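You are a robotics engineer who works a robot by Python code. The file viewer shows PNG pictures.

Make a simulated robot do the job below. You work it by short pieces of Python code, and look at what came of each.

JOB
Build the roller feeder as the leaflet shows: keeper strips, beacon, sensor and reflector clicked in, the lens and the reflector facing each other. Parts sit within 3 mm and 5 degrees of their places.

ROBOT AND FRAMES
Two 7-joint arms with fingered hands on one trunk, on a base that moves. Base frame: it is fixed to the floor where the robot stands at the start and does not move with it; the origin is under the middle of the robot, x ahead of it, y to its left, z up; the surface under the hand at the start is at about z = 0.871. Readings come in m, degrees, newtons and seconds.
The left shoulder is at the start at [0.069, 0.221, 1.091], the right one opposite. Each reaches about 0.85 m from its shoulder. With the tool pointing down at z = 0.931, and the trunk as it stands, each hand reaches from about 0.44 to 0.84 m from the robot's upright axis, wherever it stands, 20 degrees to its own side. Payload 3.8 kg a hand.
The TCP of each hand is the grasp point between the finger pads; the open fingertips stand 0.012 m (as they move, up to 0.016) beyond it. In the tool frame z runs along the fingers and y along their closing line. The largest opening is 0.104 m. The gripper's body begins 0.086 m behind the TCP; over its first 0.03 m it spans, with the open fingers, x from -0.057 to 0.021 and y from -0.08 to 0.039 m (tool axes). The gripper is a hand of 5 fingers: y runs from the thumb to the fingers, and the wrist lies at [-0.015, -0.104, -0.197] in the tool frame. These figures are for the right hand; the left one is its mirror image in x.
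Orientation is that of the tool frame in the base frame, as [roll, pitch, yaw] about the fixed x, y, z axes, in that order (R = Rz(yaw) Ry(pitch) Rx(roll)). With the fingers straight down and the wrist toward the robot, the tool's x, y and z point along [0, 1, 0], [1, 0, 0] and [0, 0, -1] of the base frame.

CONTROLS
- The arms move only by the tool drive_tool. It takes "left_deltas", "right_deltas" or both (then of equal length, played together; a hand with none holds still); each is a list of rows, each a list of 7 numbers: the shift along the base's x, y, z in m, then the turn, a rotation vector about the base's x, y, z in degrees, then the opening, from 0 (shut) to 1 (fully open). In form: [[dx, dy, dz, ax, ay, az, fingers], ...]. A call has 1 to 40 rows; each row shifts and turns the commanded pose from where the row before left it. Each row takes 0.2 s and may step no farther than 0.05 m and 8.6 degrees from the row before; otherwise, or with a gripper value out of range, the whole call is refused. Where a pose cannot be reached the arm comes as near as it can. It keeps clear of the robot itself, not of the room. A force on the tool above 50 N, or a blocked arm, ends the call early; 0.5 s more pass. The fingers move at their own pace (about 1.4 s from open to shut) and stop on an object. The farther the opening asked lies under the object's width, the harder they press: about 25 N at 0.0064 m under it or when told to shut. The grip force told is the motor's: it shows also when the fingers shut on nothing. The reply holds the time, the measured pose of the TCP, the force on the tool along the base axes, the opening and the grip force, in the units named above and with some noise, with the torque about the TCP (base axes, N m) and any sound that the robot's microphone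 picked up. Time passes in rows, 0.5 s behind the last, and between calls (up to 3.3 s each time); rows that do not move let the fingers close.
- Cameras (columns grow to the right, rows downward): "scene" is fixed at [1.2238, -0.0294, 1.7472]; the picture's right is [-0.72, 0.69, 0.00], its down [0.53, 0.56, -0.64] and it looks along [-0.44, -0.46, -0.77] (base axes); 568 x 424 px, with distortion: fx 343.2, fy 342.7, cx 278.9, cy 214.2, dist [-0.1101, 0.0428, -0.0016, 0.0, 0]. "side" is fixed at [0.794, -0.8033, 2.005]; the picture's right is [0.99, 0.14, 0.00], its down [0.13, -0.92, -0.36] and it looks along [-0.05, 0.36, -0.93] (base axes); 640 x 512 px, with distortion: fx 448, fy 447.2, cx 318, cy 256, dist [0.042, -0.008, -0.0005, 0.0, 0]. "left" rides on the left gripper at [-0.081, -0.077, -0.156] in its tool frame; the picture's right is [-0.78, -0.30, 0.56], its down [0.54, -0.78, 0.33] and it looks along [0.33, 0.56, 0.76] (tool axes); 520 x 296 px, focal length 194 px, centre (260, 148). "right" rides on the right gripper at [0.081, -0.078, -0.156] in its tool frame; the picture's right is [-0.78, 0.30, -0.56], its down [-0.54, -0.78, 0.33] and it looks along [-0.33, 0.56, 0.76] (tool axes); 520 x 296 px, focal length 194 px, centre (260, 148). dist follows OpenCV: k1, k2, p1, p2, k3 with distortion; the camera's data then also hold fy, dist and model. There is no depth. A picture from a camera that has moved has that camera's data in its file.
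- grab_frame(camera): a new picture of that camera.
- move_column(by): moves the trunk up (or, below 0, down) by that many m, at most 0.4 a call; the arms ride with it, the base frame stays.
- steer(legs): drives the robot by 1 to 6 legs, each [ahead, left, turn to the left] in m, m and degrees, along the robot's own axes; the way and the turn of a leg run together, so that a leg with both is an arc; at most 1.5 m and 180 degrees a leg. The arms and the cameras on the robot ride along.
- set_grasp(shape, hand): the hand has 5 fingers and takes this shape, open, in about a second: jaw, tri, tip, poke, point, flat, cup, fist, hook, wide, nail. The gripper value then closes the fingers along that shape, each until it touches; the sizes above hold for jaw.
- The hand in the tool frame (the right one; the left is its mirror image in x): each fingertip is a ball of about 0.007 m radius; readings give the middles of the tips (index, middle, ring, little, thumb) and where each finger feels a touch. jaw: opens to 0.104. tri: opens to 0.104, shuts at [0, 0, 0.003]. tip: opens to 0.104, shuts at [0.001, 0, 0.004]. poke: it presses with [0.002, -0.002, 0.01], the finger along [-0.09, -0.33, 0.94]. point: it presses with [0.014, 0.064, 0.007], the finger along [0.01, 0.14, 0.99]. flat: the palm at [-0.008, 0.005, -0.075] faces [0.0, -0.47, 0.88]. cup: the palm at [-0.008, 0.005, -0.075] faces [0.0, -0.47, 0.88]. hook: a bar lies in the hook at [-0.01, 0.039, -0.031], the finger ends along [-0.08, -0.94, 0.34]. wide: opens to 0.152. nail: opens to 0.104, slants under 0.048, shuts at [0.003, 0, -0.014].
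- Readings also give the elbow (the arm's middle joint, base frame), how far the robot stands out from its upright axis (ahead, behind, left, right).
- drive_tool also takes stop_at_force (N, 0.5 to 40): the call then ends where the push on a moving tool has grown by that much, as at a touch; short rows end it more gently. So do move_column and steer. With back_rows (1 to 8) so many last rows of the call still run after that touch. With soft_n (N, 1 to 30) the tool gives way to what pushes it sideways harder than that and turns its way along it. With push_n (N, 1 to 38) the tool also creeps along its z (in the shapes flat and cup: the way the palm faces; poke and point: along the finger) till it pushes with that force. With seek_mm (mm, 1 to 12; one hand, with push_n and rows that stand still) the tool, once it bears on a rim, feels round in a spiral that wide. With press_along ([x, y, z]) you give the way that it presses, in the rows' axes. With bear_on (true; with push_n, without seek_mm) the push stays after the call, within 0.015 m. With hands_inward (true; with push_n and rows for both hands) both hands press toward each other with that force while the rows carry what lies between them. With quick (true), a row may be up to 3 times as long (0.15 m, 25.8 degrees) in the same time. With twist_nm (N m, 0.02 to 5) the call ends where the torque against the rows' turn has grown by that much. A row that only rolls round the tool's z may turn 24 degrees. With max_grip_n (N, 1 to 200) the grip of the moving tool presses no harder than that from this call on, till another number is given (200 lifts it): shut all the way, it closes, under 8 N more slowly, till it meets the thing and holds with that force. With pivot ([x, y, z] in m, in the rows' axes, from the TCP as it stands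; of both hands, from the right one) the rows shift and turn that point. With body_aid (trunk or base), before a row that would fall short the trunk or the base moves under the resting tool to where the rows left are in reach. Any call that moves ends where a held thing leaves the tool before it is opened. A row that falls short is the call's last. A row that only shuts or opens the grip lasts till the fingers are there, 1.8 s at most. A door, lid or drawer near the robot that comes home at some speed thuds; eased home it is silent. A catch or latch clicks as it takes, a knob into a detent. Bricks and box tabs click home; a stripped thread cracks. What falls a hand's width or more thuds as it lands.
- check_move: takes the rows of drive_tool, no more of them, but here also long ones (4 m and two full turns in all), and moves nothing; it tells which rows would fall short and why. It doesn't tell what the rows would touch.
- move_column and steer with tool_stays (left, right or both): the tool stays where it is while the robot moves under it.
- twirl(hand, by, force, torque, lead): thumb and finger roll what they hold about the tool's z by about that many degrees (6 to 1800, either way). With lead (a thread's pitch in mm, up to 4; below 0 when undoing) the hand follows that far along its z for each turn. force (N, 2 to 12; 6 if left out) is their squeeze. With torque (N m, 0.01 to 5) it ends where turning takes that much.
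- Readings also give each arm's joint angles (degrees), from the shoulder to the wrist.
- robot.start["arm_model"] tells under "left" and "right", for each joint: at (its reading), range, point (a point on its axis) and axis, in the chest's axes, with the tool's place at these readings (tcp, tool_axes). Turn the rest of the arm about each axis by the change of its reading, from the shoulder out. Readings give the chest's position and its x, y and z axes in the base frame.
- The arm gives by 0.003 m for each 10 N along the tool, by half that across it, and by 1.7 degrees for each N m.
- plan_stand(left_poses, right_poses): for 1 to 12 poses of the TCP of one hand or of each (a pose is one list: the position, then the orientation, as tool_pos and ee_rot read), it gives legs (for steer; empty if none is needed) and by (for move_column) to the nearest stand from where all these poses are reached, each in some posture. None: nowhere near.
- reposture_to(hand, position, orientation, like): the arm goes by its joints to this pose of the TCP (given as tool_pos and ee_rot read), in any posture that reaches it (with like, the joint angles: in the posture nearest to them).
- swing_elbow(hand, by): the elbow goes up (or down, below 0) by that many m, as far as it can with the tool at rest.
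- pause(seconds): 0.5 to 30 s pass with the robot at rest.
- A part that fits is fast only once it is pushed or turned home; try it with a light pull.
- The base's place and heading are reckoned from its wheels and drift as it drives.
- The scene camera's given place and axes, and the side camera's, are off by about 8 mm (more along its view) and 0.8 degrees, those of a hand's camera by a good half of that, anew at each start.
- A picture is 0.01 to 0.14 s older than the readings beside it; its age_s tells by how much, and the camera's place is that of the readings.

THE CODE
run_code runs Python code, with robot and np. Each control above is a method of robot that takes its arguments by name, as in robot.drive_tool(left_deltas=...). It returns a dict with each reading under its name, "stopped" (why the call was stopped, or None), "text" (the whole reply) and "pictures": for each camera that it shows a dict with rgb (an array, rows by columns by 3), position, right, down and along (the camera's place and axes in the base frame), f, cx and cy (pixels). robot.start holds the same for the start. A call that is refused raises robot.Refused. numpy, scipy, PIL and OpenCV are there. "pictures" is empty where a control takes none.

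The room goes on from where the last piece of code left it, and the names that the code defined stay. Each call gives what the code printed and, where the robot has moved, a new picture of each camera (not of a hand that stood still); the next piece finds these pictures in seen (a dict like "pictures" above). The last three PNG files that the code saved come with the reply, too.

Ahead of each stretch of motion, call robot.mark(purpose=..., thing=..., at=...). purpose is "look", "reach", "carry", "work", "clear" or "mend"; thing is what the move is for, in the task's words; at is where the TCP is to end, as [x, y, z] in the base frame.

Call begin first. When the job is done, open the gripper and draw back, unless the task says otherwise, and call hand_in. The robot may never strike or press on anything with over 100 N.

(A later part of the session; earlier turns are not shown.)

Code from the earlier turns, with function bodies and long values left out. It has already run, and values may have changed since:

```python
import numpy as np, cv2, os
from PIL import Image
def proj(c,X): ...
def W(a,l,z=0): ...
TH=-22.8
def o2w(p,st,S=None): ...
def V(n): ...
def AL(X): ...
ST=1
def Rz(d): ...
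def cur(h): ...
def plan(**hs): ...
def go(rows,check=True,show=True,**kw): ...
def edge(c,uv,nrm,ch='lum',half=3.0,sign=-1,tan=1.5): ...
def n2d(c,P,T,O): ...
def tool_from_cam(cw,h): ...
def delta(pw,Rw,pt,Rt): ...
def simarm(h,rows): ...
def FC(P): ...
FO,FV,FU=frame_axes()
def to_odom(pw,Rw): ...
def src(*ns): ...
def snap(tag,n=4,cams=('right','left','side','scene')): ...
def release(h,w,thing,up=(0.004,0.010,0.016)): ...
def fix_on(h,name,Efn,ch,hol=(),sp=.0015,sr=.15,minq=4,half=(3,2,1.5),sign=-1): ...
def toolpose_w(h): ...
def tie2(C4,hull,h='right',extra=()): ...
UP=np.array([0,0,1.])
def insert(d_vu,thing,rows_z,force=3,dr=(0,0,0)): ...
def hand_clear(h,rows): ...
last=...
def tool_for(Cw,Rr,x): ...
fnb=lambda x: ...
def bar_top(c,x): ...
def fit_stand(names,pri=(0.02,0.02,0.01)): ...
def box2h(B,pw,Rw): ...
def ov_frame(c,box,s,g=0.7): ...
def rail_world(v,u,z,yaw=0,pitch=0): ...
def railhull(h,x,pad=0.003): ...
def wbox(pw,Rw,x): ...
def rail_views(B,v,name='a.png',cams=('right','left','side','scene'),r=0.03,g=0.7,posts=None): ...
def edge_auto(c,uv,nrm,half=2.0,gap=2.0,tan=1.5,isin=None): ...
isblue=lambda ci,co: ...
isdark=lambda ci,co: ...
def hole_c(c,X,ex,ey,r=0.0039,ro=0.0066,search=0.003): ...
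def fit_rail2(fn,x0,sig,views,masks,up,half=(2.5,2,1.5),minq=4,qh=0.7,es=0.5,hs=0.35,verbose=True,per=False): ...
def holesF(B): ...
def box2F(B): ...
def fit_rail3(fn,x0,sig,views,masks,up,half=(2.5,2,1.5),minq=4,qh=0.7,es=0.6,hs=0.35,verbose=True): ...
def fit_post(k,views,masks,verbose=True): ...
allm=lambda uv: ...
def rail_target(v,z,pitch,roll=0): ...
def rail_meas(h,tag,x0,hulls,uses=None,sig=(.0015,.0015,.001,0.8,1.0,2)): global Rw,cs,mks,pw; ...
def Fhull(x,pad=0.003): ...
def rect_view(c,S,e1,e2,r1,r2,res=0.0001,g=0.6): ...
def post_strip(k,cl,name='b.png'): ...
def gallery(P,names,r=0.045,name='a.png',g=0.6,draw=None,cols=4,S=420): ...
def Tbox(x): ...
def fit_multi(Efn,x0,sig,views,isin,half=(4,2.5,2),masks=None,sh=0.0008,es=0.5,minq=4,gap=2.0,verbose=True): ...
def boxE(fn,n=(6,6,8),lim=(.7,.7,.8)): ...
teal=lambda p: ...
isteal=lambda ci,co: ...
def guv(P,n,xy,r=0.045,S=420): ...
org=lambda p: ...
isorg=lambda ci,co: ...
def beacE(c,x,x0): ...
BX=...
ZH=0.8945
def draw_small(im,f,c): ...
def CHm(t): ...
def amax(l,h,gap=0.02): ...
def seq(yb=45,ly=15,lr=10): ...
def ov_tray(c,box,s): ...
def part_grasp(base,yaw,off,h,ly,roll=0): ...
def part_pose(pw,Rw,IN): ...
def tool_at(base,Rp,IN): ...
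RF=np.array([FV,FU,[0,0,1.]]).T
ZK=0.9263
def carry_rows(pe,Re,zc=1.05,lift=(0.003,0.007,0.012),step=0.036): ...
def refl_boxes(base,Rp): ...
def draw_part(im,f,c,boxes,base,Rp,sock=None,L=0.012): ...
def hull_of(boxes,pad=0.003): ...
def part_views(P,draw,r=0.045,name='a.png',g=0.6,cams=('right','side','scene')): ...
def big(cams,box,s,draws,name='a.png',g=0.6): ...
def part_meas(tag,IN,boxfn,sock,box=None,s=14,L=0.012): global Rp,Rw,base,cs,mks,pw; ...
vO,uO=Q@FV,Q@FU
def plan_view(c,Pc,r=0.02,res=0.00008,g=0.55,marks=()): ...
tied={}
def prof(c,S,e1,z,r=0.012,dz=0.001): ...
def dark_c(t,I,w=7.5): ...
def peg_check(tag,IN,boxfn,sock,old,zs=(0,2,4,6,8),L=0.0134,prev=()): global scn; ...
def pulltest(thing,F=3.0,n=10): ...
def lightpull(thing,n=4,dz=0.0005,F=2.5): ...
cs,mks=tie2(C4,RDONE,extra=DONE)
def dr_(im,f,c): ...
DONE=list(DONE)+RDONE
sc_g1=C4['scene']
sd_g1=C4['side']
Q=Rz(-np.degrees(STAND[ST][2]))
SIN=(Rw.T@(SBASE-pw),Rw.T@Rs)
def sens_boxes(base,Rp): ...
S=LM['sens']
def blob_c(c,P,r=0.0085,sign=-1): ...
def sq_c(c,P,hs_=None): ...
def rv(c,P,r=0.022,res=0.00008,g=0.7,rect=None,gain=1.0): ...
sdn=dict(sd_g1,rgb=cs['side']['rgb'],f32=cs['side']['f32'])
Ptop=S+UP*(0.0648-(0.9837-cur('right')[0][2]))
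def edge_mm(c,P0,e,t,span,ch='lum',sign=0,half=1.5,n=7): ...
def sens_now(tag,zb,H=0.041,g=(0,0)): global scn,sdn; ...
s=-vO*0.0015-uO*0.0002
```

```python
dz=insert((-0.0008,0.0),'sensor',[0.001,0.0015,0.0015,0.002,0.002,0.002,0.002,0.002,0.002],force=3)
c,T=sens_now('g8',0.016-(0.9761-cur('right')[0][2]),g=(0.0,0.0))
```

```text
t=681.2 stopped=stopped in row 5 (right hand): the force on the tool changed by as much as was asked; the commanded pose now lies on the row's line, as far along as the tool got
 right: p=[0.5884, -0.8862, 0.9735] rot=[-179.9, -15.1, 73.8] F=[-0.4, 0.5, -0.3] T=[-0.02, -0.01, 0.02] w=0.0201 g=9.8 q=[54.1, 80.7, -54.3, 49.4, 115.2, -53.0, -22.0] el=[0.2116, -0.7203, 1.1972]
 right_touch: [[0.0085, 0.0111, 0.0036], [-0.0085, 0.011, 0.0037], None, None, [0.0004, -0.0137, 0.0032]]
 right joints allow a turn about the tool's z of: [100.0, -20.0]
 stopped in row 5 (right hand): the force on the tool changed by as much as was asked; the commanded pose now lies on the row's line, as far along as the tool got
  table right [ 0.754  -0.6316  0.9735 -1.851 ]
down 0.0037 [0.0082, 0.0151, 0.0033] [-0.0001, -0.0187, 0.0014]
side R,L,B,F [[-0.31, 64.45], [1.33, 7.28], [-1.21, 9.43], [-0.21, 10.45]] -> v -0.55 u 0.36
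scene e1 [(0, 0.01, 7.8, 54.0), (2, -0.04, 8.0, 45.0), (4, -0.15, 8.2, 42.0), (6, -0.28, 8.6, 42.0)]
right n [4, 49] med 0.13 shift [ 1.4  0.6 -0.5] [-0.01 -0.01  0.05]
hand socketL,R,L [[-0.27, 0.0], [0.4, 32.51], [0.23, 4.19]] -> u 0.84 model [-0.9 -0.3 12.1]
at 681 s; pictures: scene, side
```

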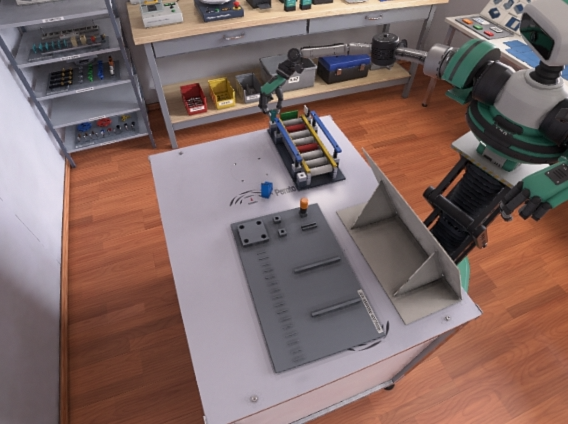

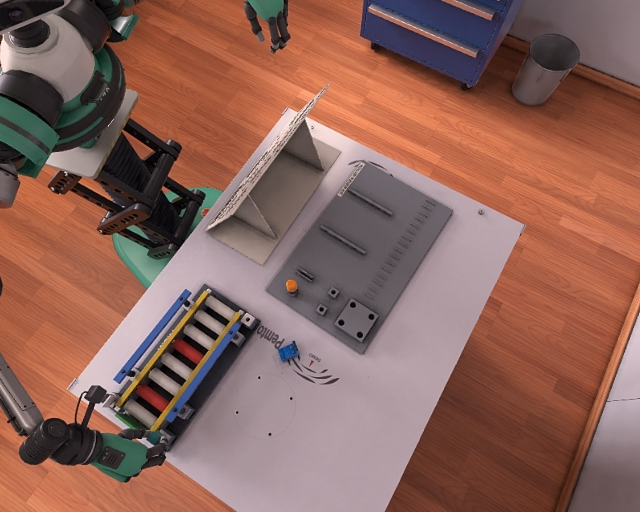

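```python
dz=insert((0.0003,-0.0003),'sensor',[0.001,0.0015,0.002,0.002,0.002,0.002,0.002,0.002],force=3)
c,T=sens_now('g9',0.016-(0.9761-cur('right')[0][2]),g=(0.0,0.0))
```

```text
t=683.7 stopped=stopped in row 9 (right hand): the force on the tool changed by as much as was asked; the commanded pose now lies on the row's line, as far along as the tool got
 right: p=[0.5894, -0.8861, 0.9625] rot=[-180.0, -15.1, 73.8] F=[1.3, 1.6, 0.5] T=[0.01, -0.03, 0.0] w=0.0201 g=9.9 q=[52.7, 79.7, -54.1, 48.2, 116.3, -52.0, -23.5] el=[0.2147, -0.717, 1.1923]
 right_touch: [[0.008, 0.011, 0.0037], [-0.0085, 0.0107, 0.0043], None, None, [0.0, -0.013, 0.0016]]
 right joints allow a turn about the tool's z of: [100.0, -20.0]
 heard: snap
 stopped in row 9 (right hand): the force on the tool changed by as much as was asked; the commanded pose now lies on the row's line, as far along as the tool got
  table right [ 0.755  -0.6312  0.9625 -1.877 ]
down 0.011 [0.0082, 0.0151, 0.0033] [-0.0001, -0.0187, 0.0014]
side R,L,B,F [[0.02, 64.42], [nan, -1.17], [-0.6, 7.59], [0.56, 10.17]] -> v 0.14 u nan
scene e1 [(0, -0.19, 16.9, 47.0), (2, -0.3, 16.7, 47.0), (4, -0.54, 16.3, 48.0), (6, -0.78, 16.0, 49.0)]
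right n [3, 45] med 0.13 shift [ 0.7  0.2 -0.5] [-0.01 -0.01  0.01]
hand socketL,R,L [[-0.66, 10.65], [0.24, 44.82], [nan, 0.0]] -> u nan model [-0.5 -0.7  0.6]
at 684 s; pictures: scene, right, side
```

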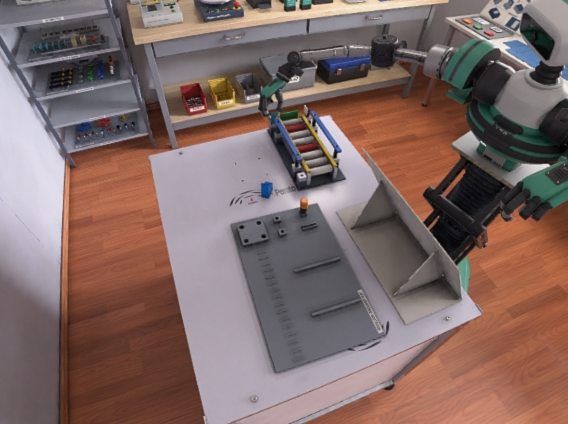

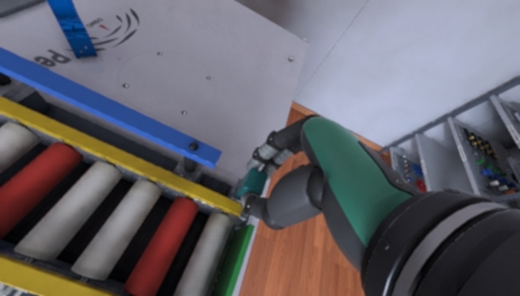

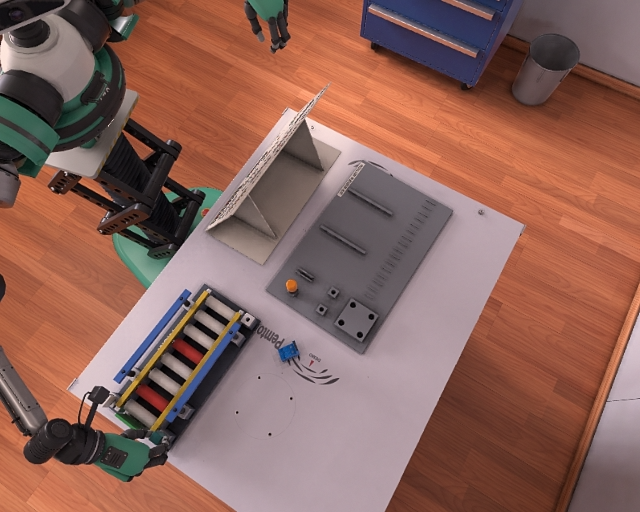

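```python
z0=cur('right')[0][2]
robot.mark(purpose="work",thing="sensor (press it home)",at=(cur('right')[0]-[0,0,0.001]).tolist())
r=go({'right':[[0,0,-0.001,0,0,0,0]]*8},check=False,stop_at_force=10,max_grip_n=14); print('down',z0-cur('right')[0][2])
r=lightpull('sensor',n=9,dz=0.0005,F=3.5)
```

```text
t=685.9 stopped=stopped in row 8 (right hand): the force on the tool changed by as much as was asked; the commanded pose now lies on the row's line, as far along as the tool got
 right: p=[0.5879, -0.8873, 0.9613] rot=[179.5, -15.1, 73.8] F=[2.6, -0.1, 3.8] T=[0.0, 0.02, -0.02] w=0.0191 g=14.1 q=[51.9, 80.0, -53.8, 48.6, 117.0, -51.2, -23.7] el=[0.2138, -0.7185, 1.1944]
 right_touch: [[0.0091, 0.0112, 0.0041], [-0.0083, 0.0112, 0.0029], None, None, [0.0019, -0.0126, 0.0027]]
 right joints allow a turn about the tool's z of: [100.0, -20.0]
 stopped in row 8 (right hand): the force on the tool changed by as much as was asked; the commanded pose now lies on the row's line, as far along as the tool got
  table right [ 0.7538 -0.6327  0.9613 -2.0073]
down 0.0011999999999999789
t=687.9 stopped=stopped in row 8 (right hand): the force on the tool changed by as much as was asked; the commanded pose now lies on the row's line, as far along as the tool got
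 right: p=[0.5898, -0.8854, 0.9618] rot=[179.6, -15.1, 73.8] F=[-0.3, 0.8, -0.4] T=[0.01, 0.0, 0.02] w=0.0189 g=14.3 q=[51.9, 80.2, -53.8, 48.9, 116.8, -51.4, -23.4] el=[0.2123, -0.721, 1.1962]
 right_touch: [[0.0093, 0.0112, 0.0042], [-0.0084, 0.0106, 0.0046], None, None, [-0.0001, -0.0132, 0.0023]]
 right joints allow a turn about the tool's z of: [100.0, -20.0]
 stopped in row 8 (right hand): the force on the tool changed by as much as was asked; the commanded pose now lies on the row's line, as far along as the tool got
  table right [ 0.7552 -0.6304  0.9618 -1.9812]
rose 0.0005 [[0.0091, 0.0163, 0.004], [-0.0081, 0.0153, 0.0042]] [-0.0004, -0.0182, 0.0029]
at 688 s; pictures: scene, side
```

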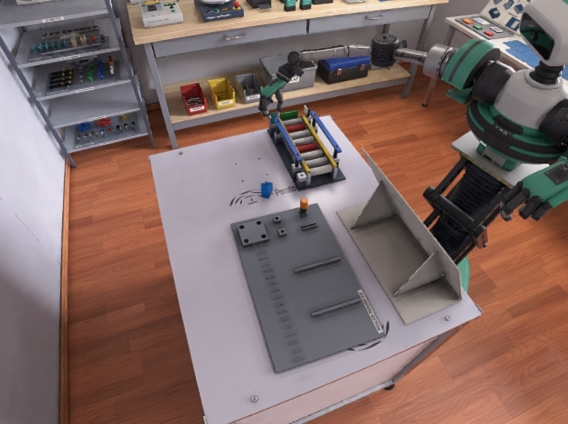

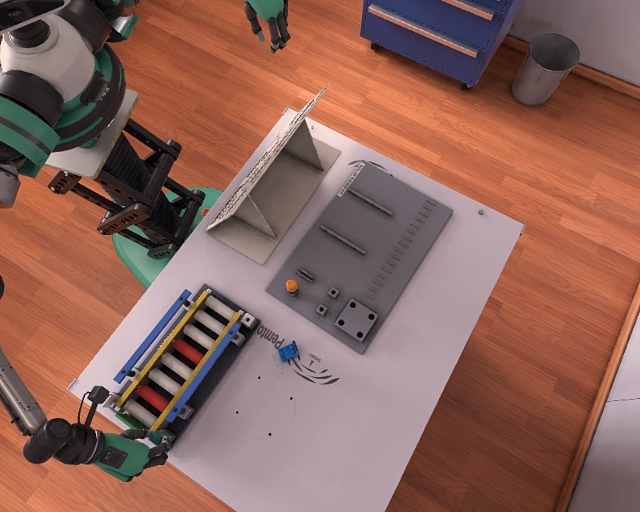

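```python
r=lightpull('sensor',n=4,dz=0.0005,F=5)
```

```text
t=689.5 stopped=None
 right: p=[0.5903, -0.8857, 0.9623] rot=[179.9, -15.1, 73.8] F=[-1.4, 1.2, -5.9] T=[-0.01, 0.01, 0.03] w=0.0189 g=13.6 q=[52.3, 79.9, -53.7, 48.6, 116.3, -51.8, -23.2] el=[0.2151, -0.7149, 1.1947]
 left_mean force: [0.03, -0.1, 0.36]
 right_mean force: [-0.91, 1.48, -5.4]
 right_touch: [[0.0087, 0.011, 0.0038], [-0.0075, 0.0106, 0.0042], None, None, [0.0002, -0.0127, 0.0027]]
 right joints allow a turn about the tool's z of: [100.0, -20.0]
  table right [ 0.7558 -0.6306  0.9623 -1.9031]
rose 0.0005 [[0.0094, 0.0153, 0.0047], [-0.0081, 0.0153, 0.0042]] [-0.0004, -0.0182, 0.0029]
at 689 s; pictures: scene, side
```

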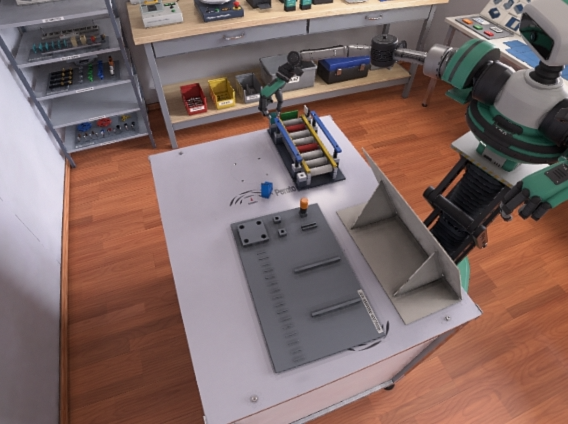

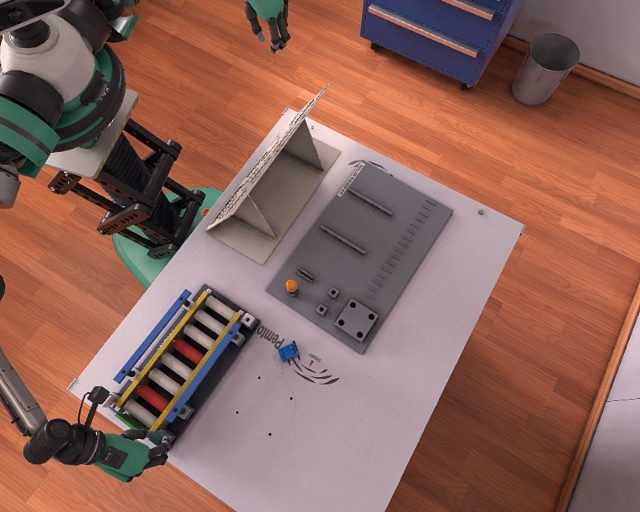

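```python
release('right',0.34,'sensor')
print(last['right_tool_pos'],last['right_wrist_force'],last.get('heard'))
C4=snap('h0',8,cams=('right','side','scene'))
SDONE=hull_of(sens_boxes(S,RF))
cs,mks=tie2(C4,SDONE,extra=DONE); DONE=DONE+SDONE
sdn=dict(sd_g1,rgb=C4['side']['rgb'],f32=C4['side']['f32'])
Image.fromarray(np.hstack([rv(sdn,S+UP*0.0425,rect=(.0115,.01),gain=1.2),rv(cs['right'],S+UP*0.0425,rect=(.0115,.01),gain=1.2)])).save('a.png')
BBASE=W(BX[0],BX[1],ZH); p0=cur('right')[0]
for yaw,ly in((0,8),(10,8),(10,12),(20,5),(0,15)):
    pt,Rt=part_grasp(BBASE,yaw,0,0.043,ly); pe,Re=to_odom(pt+[0,0,0.032],Rt)
    rows=plan(right=dict(pts=[np.r_[p0[:2],1.055],np.r_[pe[:2],1.055],pe,pe-[0,0,0.032]],R1=Re,w=0.42,rspan=(0.1,0.7),rad=0.06)); print(yaw,ly); simarm('right',rows['right']); hand_clear('right',rows['right'])
```

```text
t=692.6 stopped=None
 right joints allow a turn about the tool's z of: [100.0, -20.0]
[0.5878, -0.8861, 0.9944] [0.1, -0.6, 0.6] None
right n [3, 63] med 0.25 shift [ 1.8 -0.  -2.5] [-0.03 -0.03  0.03]
side n [21, 55] med 0.52 shift [-0.5  0.9 -3. ] [ 0.03 -0.04  0.12]
scene n [19, 36] med 0.61 shift [-0.2 -0.8 -0.7] [ 0.01 -0.03  0.04]
0 8
 sim right elbow end [ 0.454 -0.438  1.135] min z 1.135 leaflet dist elbow 0.331 forearm 0.086 q [ 65.  46. -63.  81.  47. -61.  53.]
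 hand-leaflet [0.43, 0.43, 0.41, 0.37, 0.33, 0.29, 0.25, 0.21, 0.18, 0.15, 0.13, 0.11, 0.1, 0.09, 0.08, 0.08, 0.08]
10 8
 sim right elbow end [ 0.453 -0.442  1.136] min z 1.136 leaflet dist elbow 0.336 forearm 0.105 q [ 65.  47. -63.  78.  55. -57.  39.]
 hand-leaflet [0.43, 0.43, 0.41, 0.37, 0.33, 0.29, 0.26, 0.22, 0.19, 0.15, 0.13, 0.11, 0.1, 0.08, 0.07, 0.07, 0.07]
10 12
 sim right elbow end [ 0.449 -0.447  1.136] min z 1.136 leaflet dist elbow 0.342 forearm 0.118 q [ 64.  48. -62.  78.  59. -54.  38.]
 hand-leaflet [0.43, 0.43, 0.41, 0.37, 0.33, 0.3, 0.26, 0.23, 0.2, 0.17, 0.14, 0.12, 0.11, 0.09, 0.07, 0.07, 0.08]
20 5
 sim right elbow end [ 0.455 -0.439  1.138] min z 1.138 leaflet dist elbow 0.333 forearm 0.115 q [ 66.  46. -62.  76.  60. -55.  24.]
 hand-leaflet [0.43, 0.43, 0.41, 0.37, 0.33, 0.29, 0.26, 0.22, 0.19, 0.16, 0.13, 0.11, 0.09, 0.08, 0.06, 0.06, 0.07]
0 15
 sim right elbow end [ 0.446 -0.451  1.134] min z 1.134 leaflet dist elbow 0.346 forearm 0.106 q [ 63.  49. -62.  81.  52. -55.  53.]
 hand-leaflet [0.43, 0.43, 0.41, 0.37, 0.33, 0.3, 0.26, 0.23, 0.19, 0.16, 0.14, 0.12, 0.1, 0.09, 0.08, 0.08, 0.08]
at 693 s; pictures: scene, right, side, a.png
```

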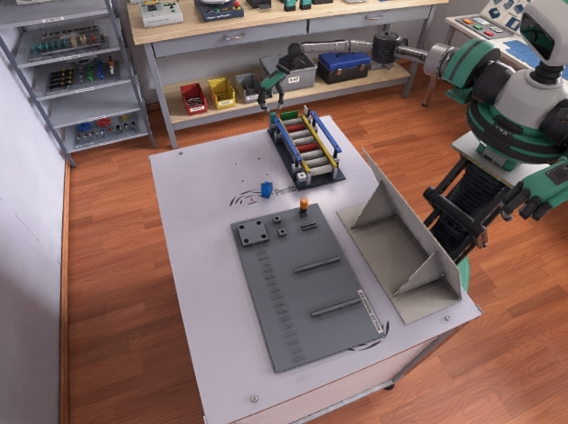

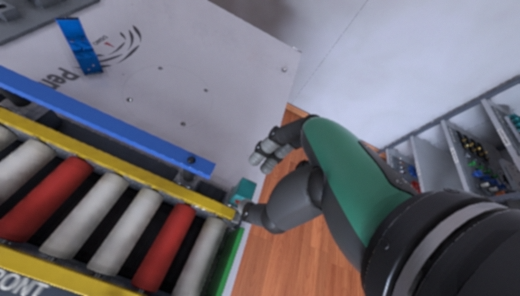

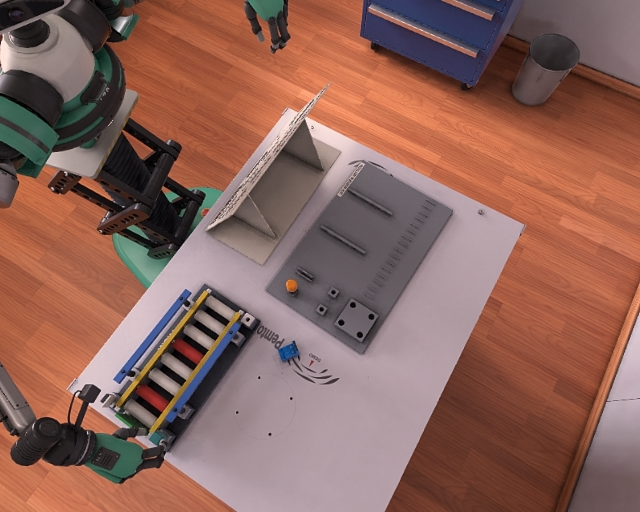

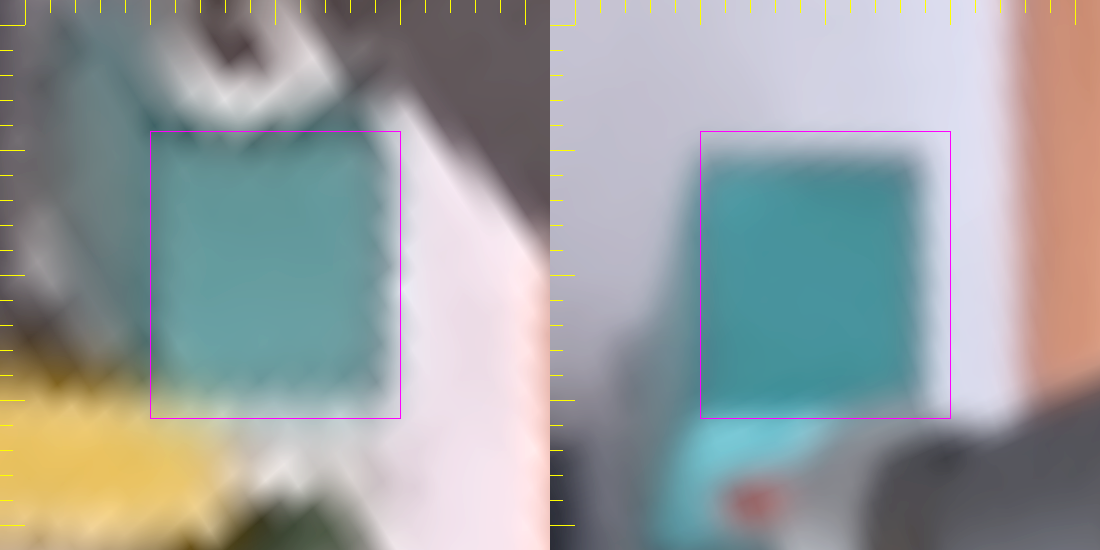

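```python
pt,Rt=part_grasp(BBASE,5,0.0,0.042,8); pe,Re=to_odom(pt+[0,0,0.034],Rt)
rows=plan(right=dict(pts=[np.r_[p0[:2],1.05],np.r_[pe[:2],1.05],pe],R1=Re,w=0.42,rspan=(0.1,0.7),rad=0.06)); simarm('right',rows['right']); hand_clear('right',rows['right'])
print(AL(o2w(p0+np.cumsum(rows['right'][:,:3],0),ST)).round(3))
robot.mark(purpose="reach",thing="beacon",at=to_odom(pt,Rt)[0].tolist())
r=go(rows)
C4=snap('h1',8); print(last['right_fingertips'])
sc_h1=C4['scene']; sd_h1=C4['side']
c=V('Rh1'); m=np.round(proj(c,BBASE+UP*0.03)[0]).astype(int)
big([c,c],(m[0]-40,m[1]-40,m[0]+40,m[1]+40),10,[None,draw_small],name='a.png')
print(AL(pt)); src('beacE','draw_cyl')
```

```text
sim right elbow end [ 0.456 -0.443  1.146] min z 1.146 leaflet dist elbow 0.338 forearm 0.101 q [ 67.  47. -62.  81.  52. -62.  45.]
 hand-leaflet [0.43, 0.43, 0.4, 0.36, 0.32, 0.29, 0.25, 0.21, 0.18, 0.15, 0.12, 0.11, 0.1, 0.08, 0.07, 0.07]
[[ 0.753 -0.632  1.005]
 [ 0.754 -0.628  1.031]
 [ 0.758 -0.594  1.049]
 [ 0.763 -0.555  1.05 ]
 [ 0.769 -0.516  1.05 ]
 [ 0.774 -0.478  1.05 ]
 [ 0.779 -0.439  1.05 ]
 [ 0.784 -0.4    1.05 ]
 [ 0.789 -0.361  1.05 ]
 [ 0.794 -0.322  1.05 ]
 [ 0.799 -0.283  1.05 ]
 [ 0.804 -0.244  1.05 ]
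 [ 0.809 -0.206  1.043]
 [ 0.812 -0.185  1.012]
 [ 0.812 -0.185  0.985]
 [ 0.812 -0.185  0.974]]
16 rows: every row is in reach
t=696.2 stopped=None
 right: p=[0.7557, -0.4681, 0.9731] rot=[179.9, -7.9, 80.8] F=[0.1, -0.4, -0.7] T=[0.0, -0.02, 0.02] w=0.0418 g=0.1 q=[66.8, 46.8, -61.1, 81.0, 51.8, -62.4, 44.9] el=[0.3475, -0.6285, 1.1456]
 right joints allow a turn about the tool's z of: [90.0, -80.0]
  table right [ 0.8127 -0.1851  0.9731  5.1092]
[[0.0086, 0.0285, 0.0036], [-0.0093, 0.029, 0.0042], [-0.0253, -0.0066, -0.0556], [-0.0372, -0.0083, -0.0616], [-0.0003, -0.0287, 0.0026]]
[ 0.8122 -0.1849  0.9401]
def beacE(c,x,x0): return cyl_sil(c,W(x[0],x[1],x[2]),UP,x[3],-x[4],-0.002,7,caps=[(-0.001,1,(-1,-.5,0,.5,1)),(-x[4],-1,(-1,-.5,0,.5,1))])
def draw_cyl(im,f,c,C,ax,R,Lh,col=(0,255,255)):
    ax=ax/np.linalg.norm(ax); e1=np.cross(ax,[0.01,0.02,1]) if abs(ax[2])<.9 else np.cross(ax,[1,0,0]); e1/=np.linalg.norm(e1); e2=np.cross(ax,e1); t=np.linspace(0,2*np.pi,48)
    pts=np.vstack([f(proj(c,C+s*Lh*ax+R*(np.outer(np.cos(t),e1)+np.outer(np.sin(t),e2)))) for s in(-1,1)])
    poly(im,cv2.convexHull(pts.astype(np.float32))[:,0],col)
at 696 s; pictures: scene, right, side, a.png
```

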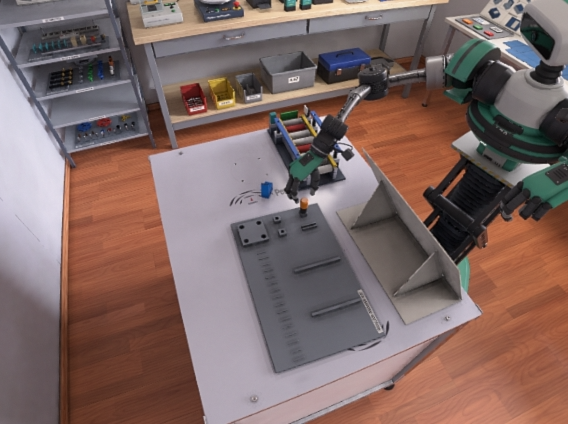

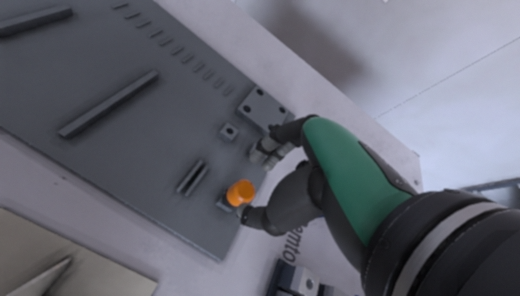

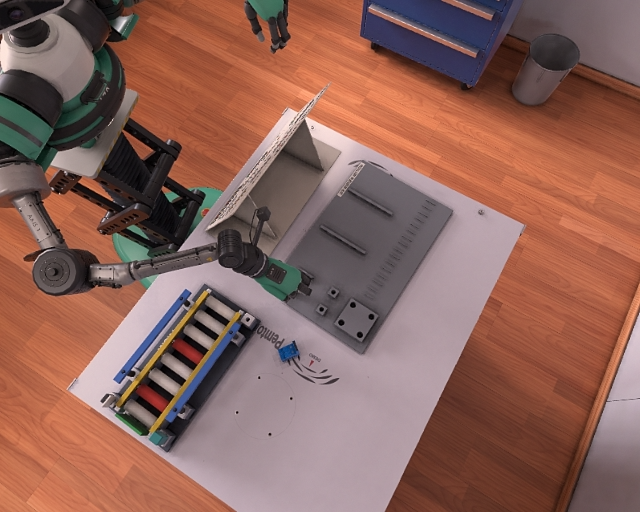

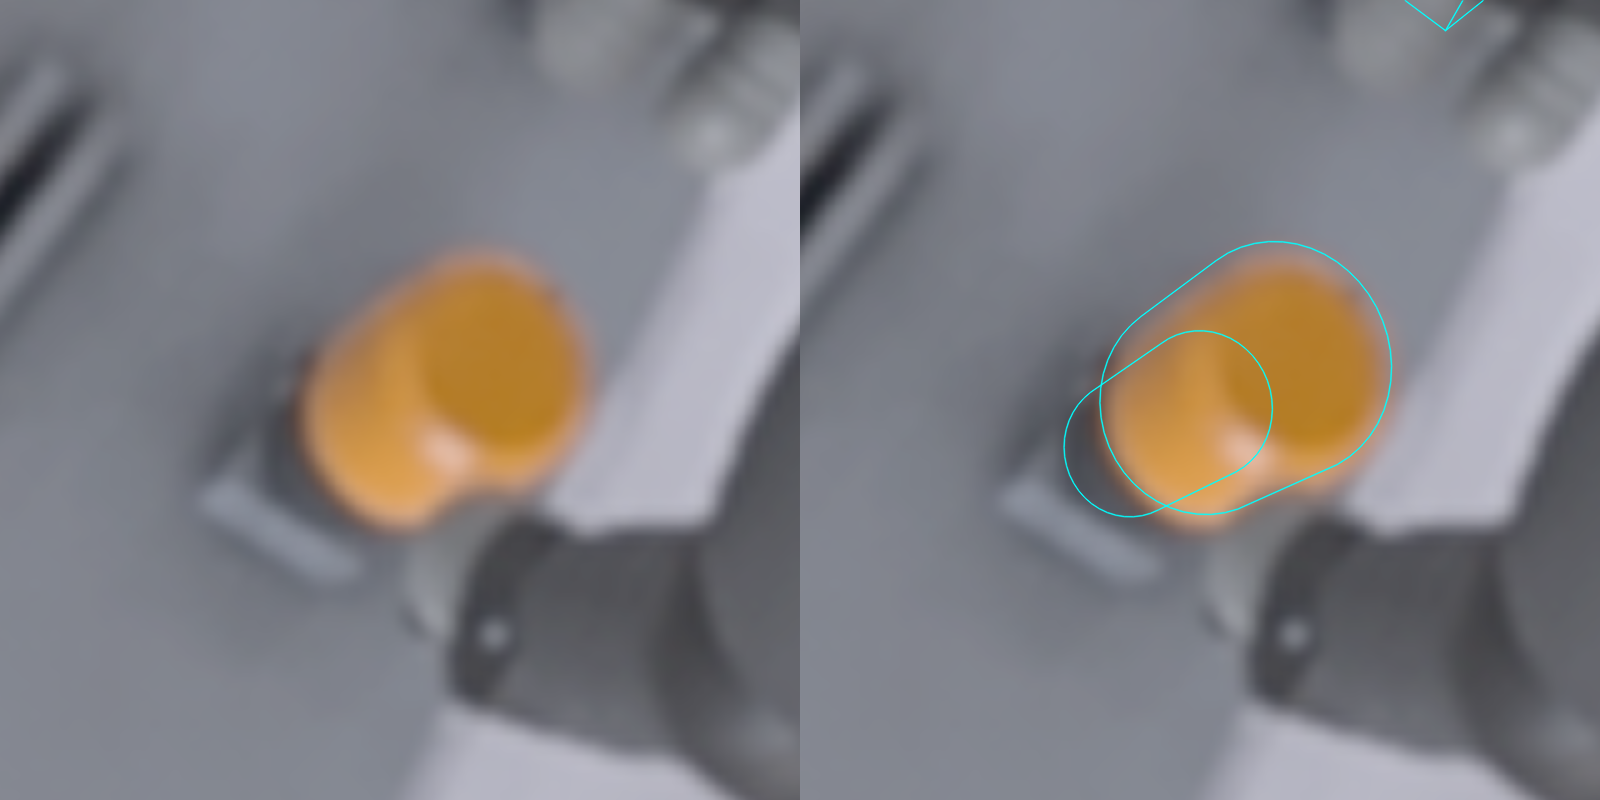

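```python
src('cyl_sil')
cc,pw,Rw=fix_on('right','Rh1',lambda c:beacE(c,BX,BX),'orange',hol=(),sp=0.0015,sr=0.05,half=(4,2.5,2),minq=4)
big([c,cc],(m[0]-30,m[1]-30,m[0]+30,m[1]+30),12,[None,draw_small],name='a.png')
dp,dr=delta(pw,Rw,pt,Rt); print(dp,dr)
```

```text
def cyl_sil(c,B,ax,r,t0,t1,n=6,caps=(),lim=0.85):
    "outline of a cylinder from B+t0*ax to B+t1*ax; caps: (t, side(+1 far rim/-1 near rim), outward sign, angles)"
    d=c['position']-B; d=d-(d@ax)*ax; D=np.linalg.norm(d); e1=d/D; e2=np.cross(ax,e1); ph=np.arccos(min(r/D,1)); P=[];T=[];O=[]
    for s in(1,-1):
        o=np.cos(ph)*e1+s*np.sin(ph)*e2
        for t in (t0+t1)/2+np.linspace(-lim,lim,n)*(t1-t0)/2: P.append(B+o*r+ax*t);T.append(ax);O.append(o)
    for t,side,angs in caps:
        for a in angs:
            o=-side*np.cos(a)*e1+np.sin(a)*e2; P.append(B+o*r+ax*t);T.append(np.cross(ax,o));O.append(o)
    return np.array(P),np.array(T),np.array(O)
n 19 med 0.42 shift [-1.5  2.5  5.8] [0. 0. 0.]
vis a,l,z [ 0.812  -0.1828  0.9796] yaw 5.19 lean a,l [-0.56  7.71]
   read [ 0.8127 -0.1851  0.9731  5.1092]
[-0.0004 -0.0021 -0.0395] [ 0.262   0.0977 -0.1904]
at 696 s; pictures: a.png
```

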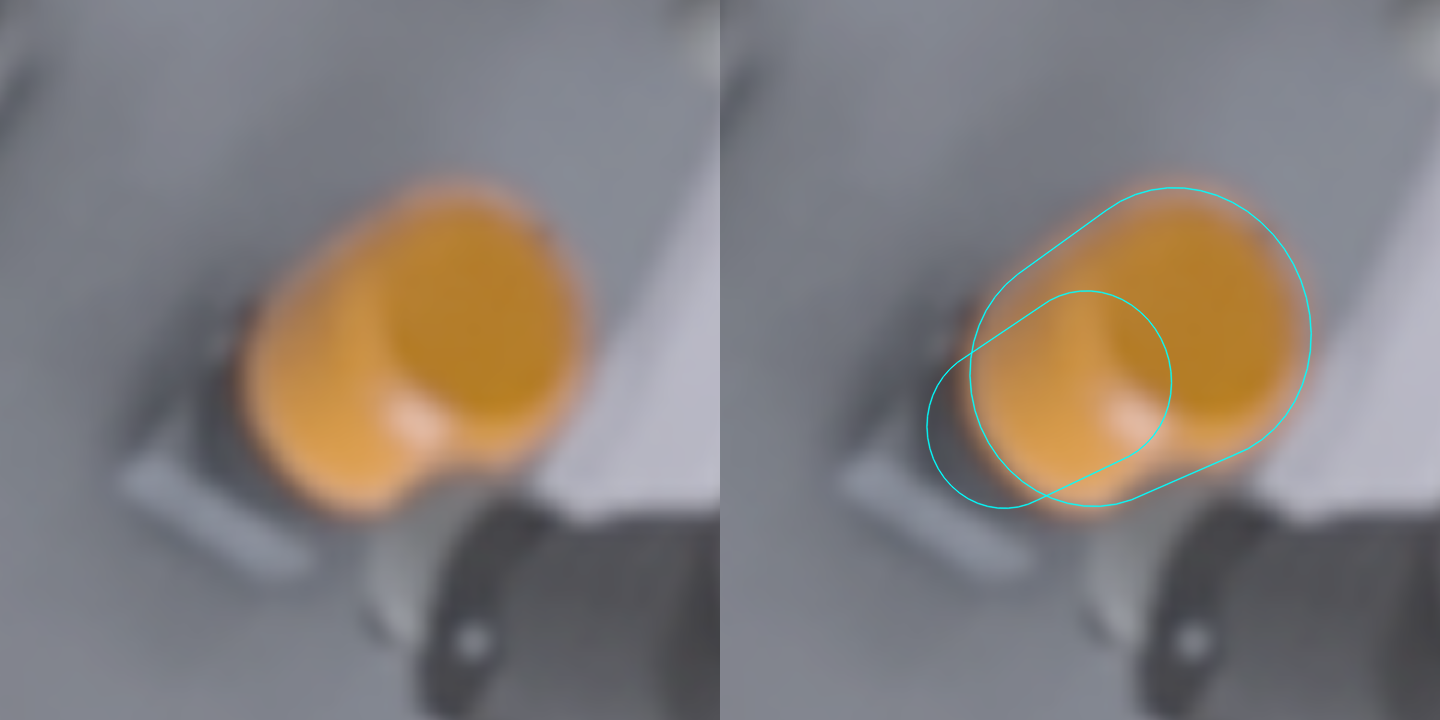

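```python
ray=(BBASE+UP*0.04-cc['position']); ray/=-ray[2]; pw=pw+ray*(pw[2]-cur('right')[0][2]); dp,dr=delta(pw,Rw,pt,Rt); print(dp,dr)
fz=[0.2,0.32,0.28,0.14,0.06]; fx=[0.5,0.5,0,0,0]
r=go({'right':[[dp[0]*a,dp[1]*a,dp[2]*b,*(dr*a),0.37] for a,b in zip(fx,fz)]},check=False,stop_at_force=3)
if r['stopped'] is None:
    snap('h2',6,cams=('right',)); c=V('Rh2')
    cc2,pw2,Rw2=fix_on('right','Rh2',lambda c:beacE(c,BX,BX),'orange',hol=(),sp=0.0015,sr=0.05,half=(4,2.5,2),minq=4)
    ray=(BBASE+UP*0.04-cc2['position']); ray/=-ray[2]; pq=pw2+ray*(pw2[2]-cur('right')[0][2])
    m=np.round(proj(c,BBASE+UP*0.035)[0]).astype(int)
    big([c,cc2],(m[0]-35,m[1]-35,m[0]+35,m[1]+35),11,[None,draw_small],name='a.png')
    print([(Rz(TH+5).T@(pq+Rw2@last['right_fingertips'][i]-BBASE)*1e3).round(1) for i in (0,1,4)])
```

```text
[-0.0025  0.     -0.033 ] [ 0.262   0.0977 -0.1904]
t=698.0 stopped=None
 right: p=[0.7547, -0.4689, 0.9402] rot=[-179.6, -8.2, 80.7] F=[-0.5, -0.4, -0.4] T=[0.01, 0.02, 0.03] w=0.0384 g=0.0 q=[65.3, 46.7, -63.7, 79.8, 51.3, -58.6, 46.1] el=[0.3476, -0.6302, 1.1377]
 right joints allow a turn about the tool's z of: [90.0, -80.0]
  table right [ 0.8119 -0.1861  0.9402  5.08  ]
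n 13 med 0.33 shift [0.4 2.1 1.1] [ 0. -0.  0.]
vis a,l,z [ 0.8118 -0.1836  0.9424] yaw 5.12 lean a,l [-1.09  7.97]
   read [ 0.8119 -0.1861  0.9402  5.08  ]
[array([27. ,  9.8, 42.5]), array([27.9, -7.9, 40.4]), array([-25.3,   0.6,  43.3])]
at 698 s; pictures: scene, right, side, a.png
```

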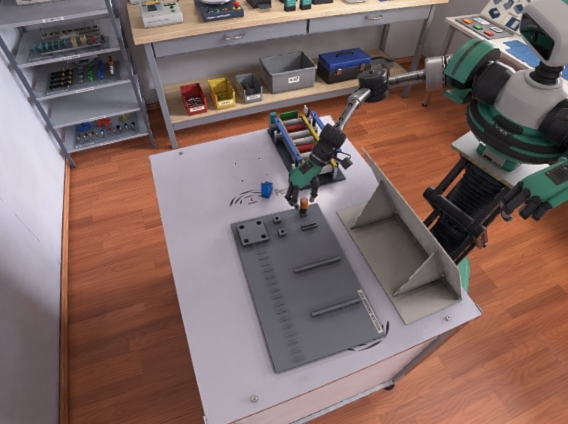

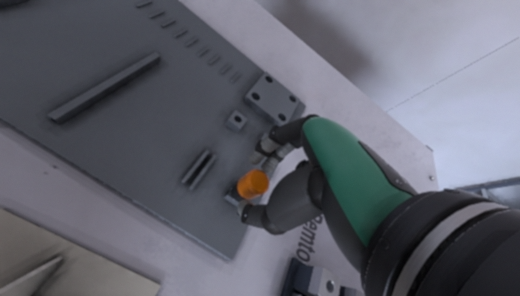

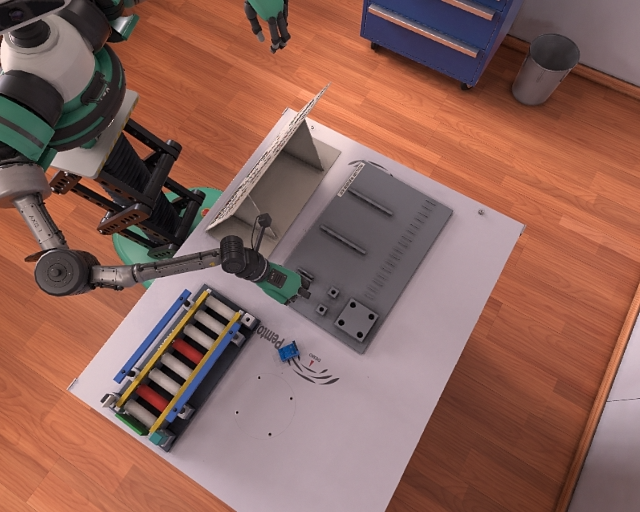

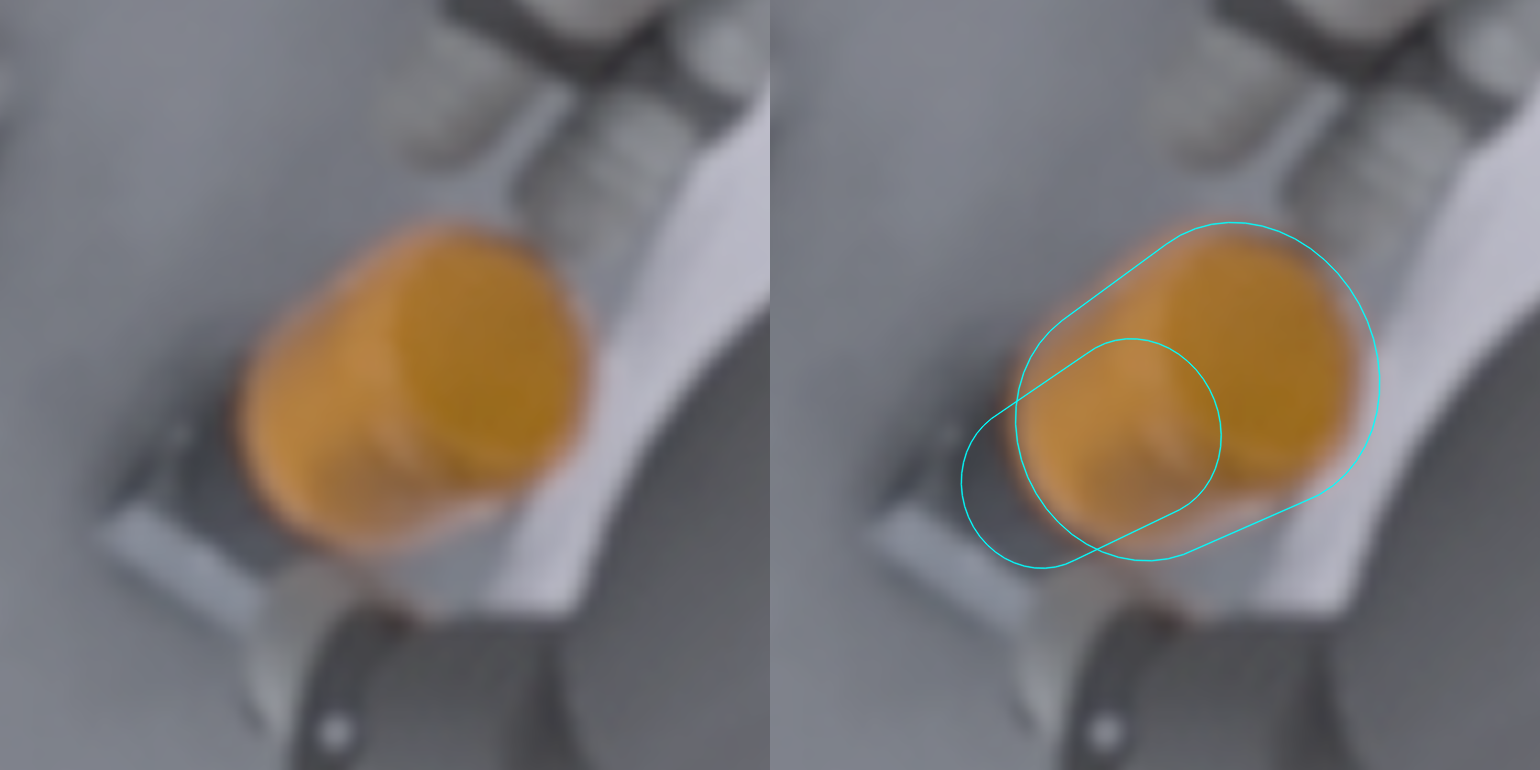

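```python
s=Q@Rz(TH+5)@[-0.0008,0,0]
r=go({'right':[[s[0],s[1],0,0,0,0,0.33],[0,0,0,0,0,0,0],[0]*7]},check=False,max_grip_n=10); C4=snap('h3',8); print(last['right_fingertips'])
c=V('Rh3')
cc3,pw3,Rw3=fix_on('right','Rh3',lambda c:beacE(c,BX,BX),'orange',hol=(),sp=0.0015,sr=0.05,half=(4,2.5,2),minq=4)
big([c,cc3],(m[0]-35,m[1]-35,m[0]+35,m[1]+35),11,[None,draw_small],name='a.png')
gallery(BBASE+UP*0.025,[sc_g1,C4['scene']],r=0.05,name='b.png',cols=2,S=600)
```

```text
t=699.9 stopped=None
 right: p=[0.7523, -0.4668, 0.941] rot=[-179.7, -8.1, 80.8] F=[0.0, 0.4, 0.9] T=[-0.01, -0.04, 0.0] w=0.0164 g=10.1 q=[65.2, 46.9, -63.6, 80.1, 51.2, -58.7, 46.3] el=[0.3457, -0.6278, 1.1373]
 left_mean force: [0.09, -0.17, 0.02]
 right_mean force: [0.3, -0.04, -0.03]
 right_touch: [[0.007, 0.0089, 0.0043], [-0.0071, 0.0095, 0.0051], None, None, [0.0006, -0.0139, 0.0034]]
 right joints allow a turn about the tool's z of: [90.0, -80.0]
  table right [ 0.8091 -0.1846  0.941   5.1652]
[[0.0088, 0.0131, 0.0048], [-0.0093, 0.0138, 0.0042], [-0.025, -0.0071, -0.0618], [-0.0366, -0.007, -0.0669], [0.0007, -0.0209, 0.0024]]
n 13 med 0.34 shift [2.1 2.  1.8] [ 0.   -0.01  0.  ]
vis a,l,z [ 0.8119 -0.1831  0.9439] yaw 5.26 lean a,l [-1.   7.9]
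   read [ 0.8091 -0.1846  0.941   5.1652]
at 700 s; pictures: scene, right, side, a.png, b.png
```

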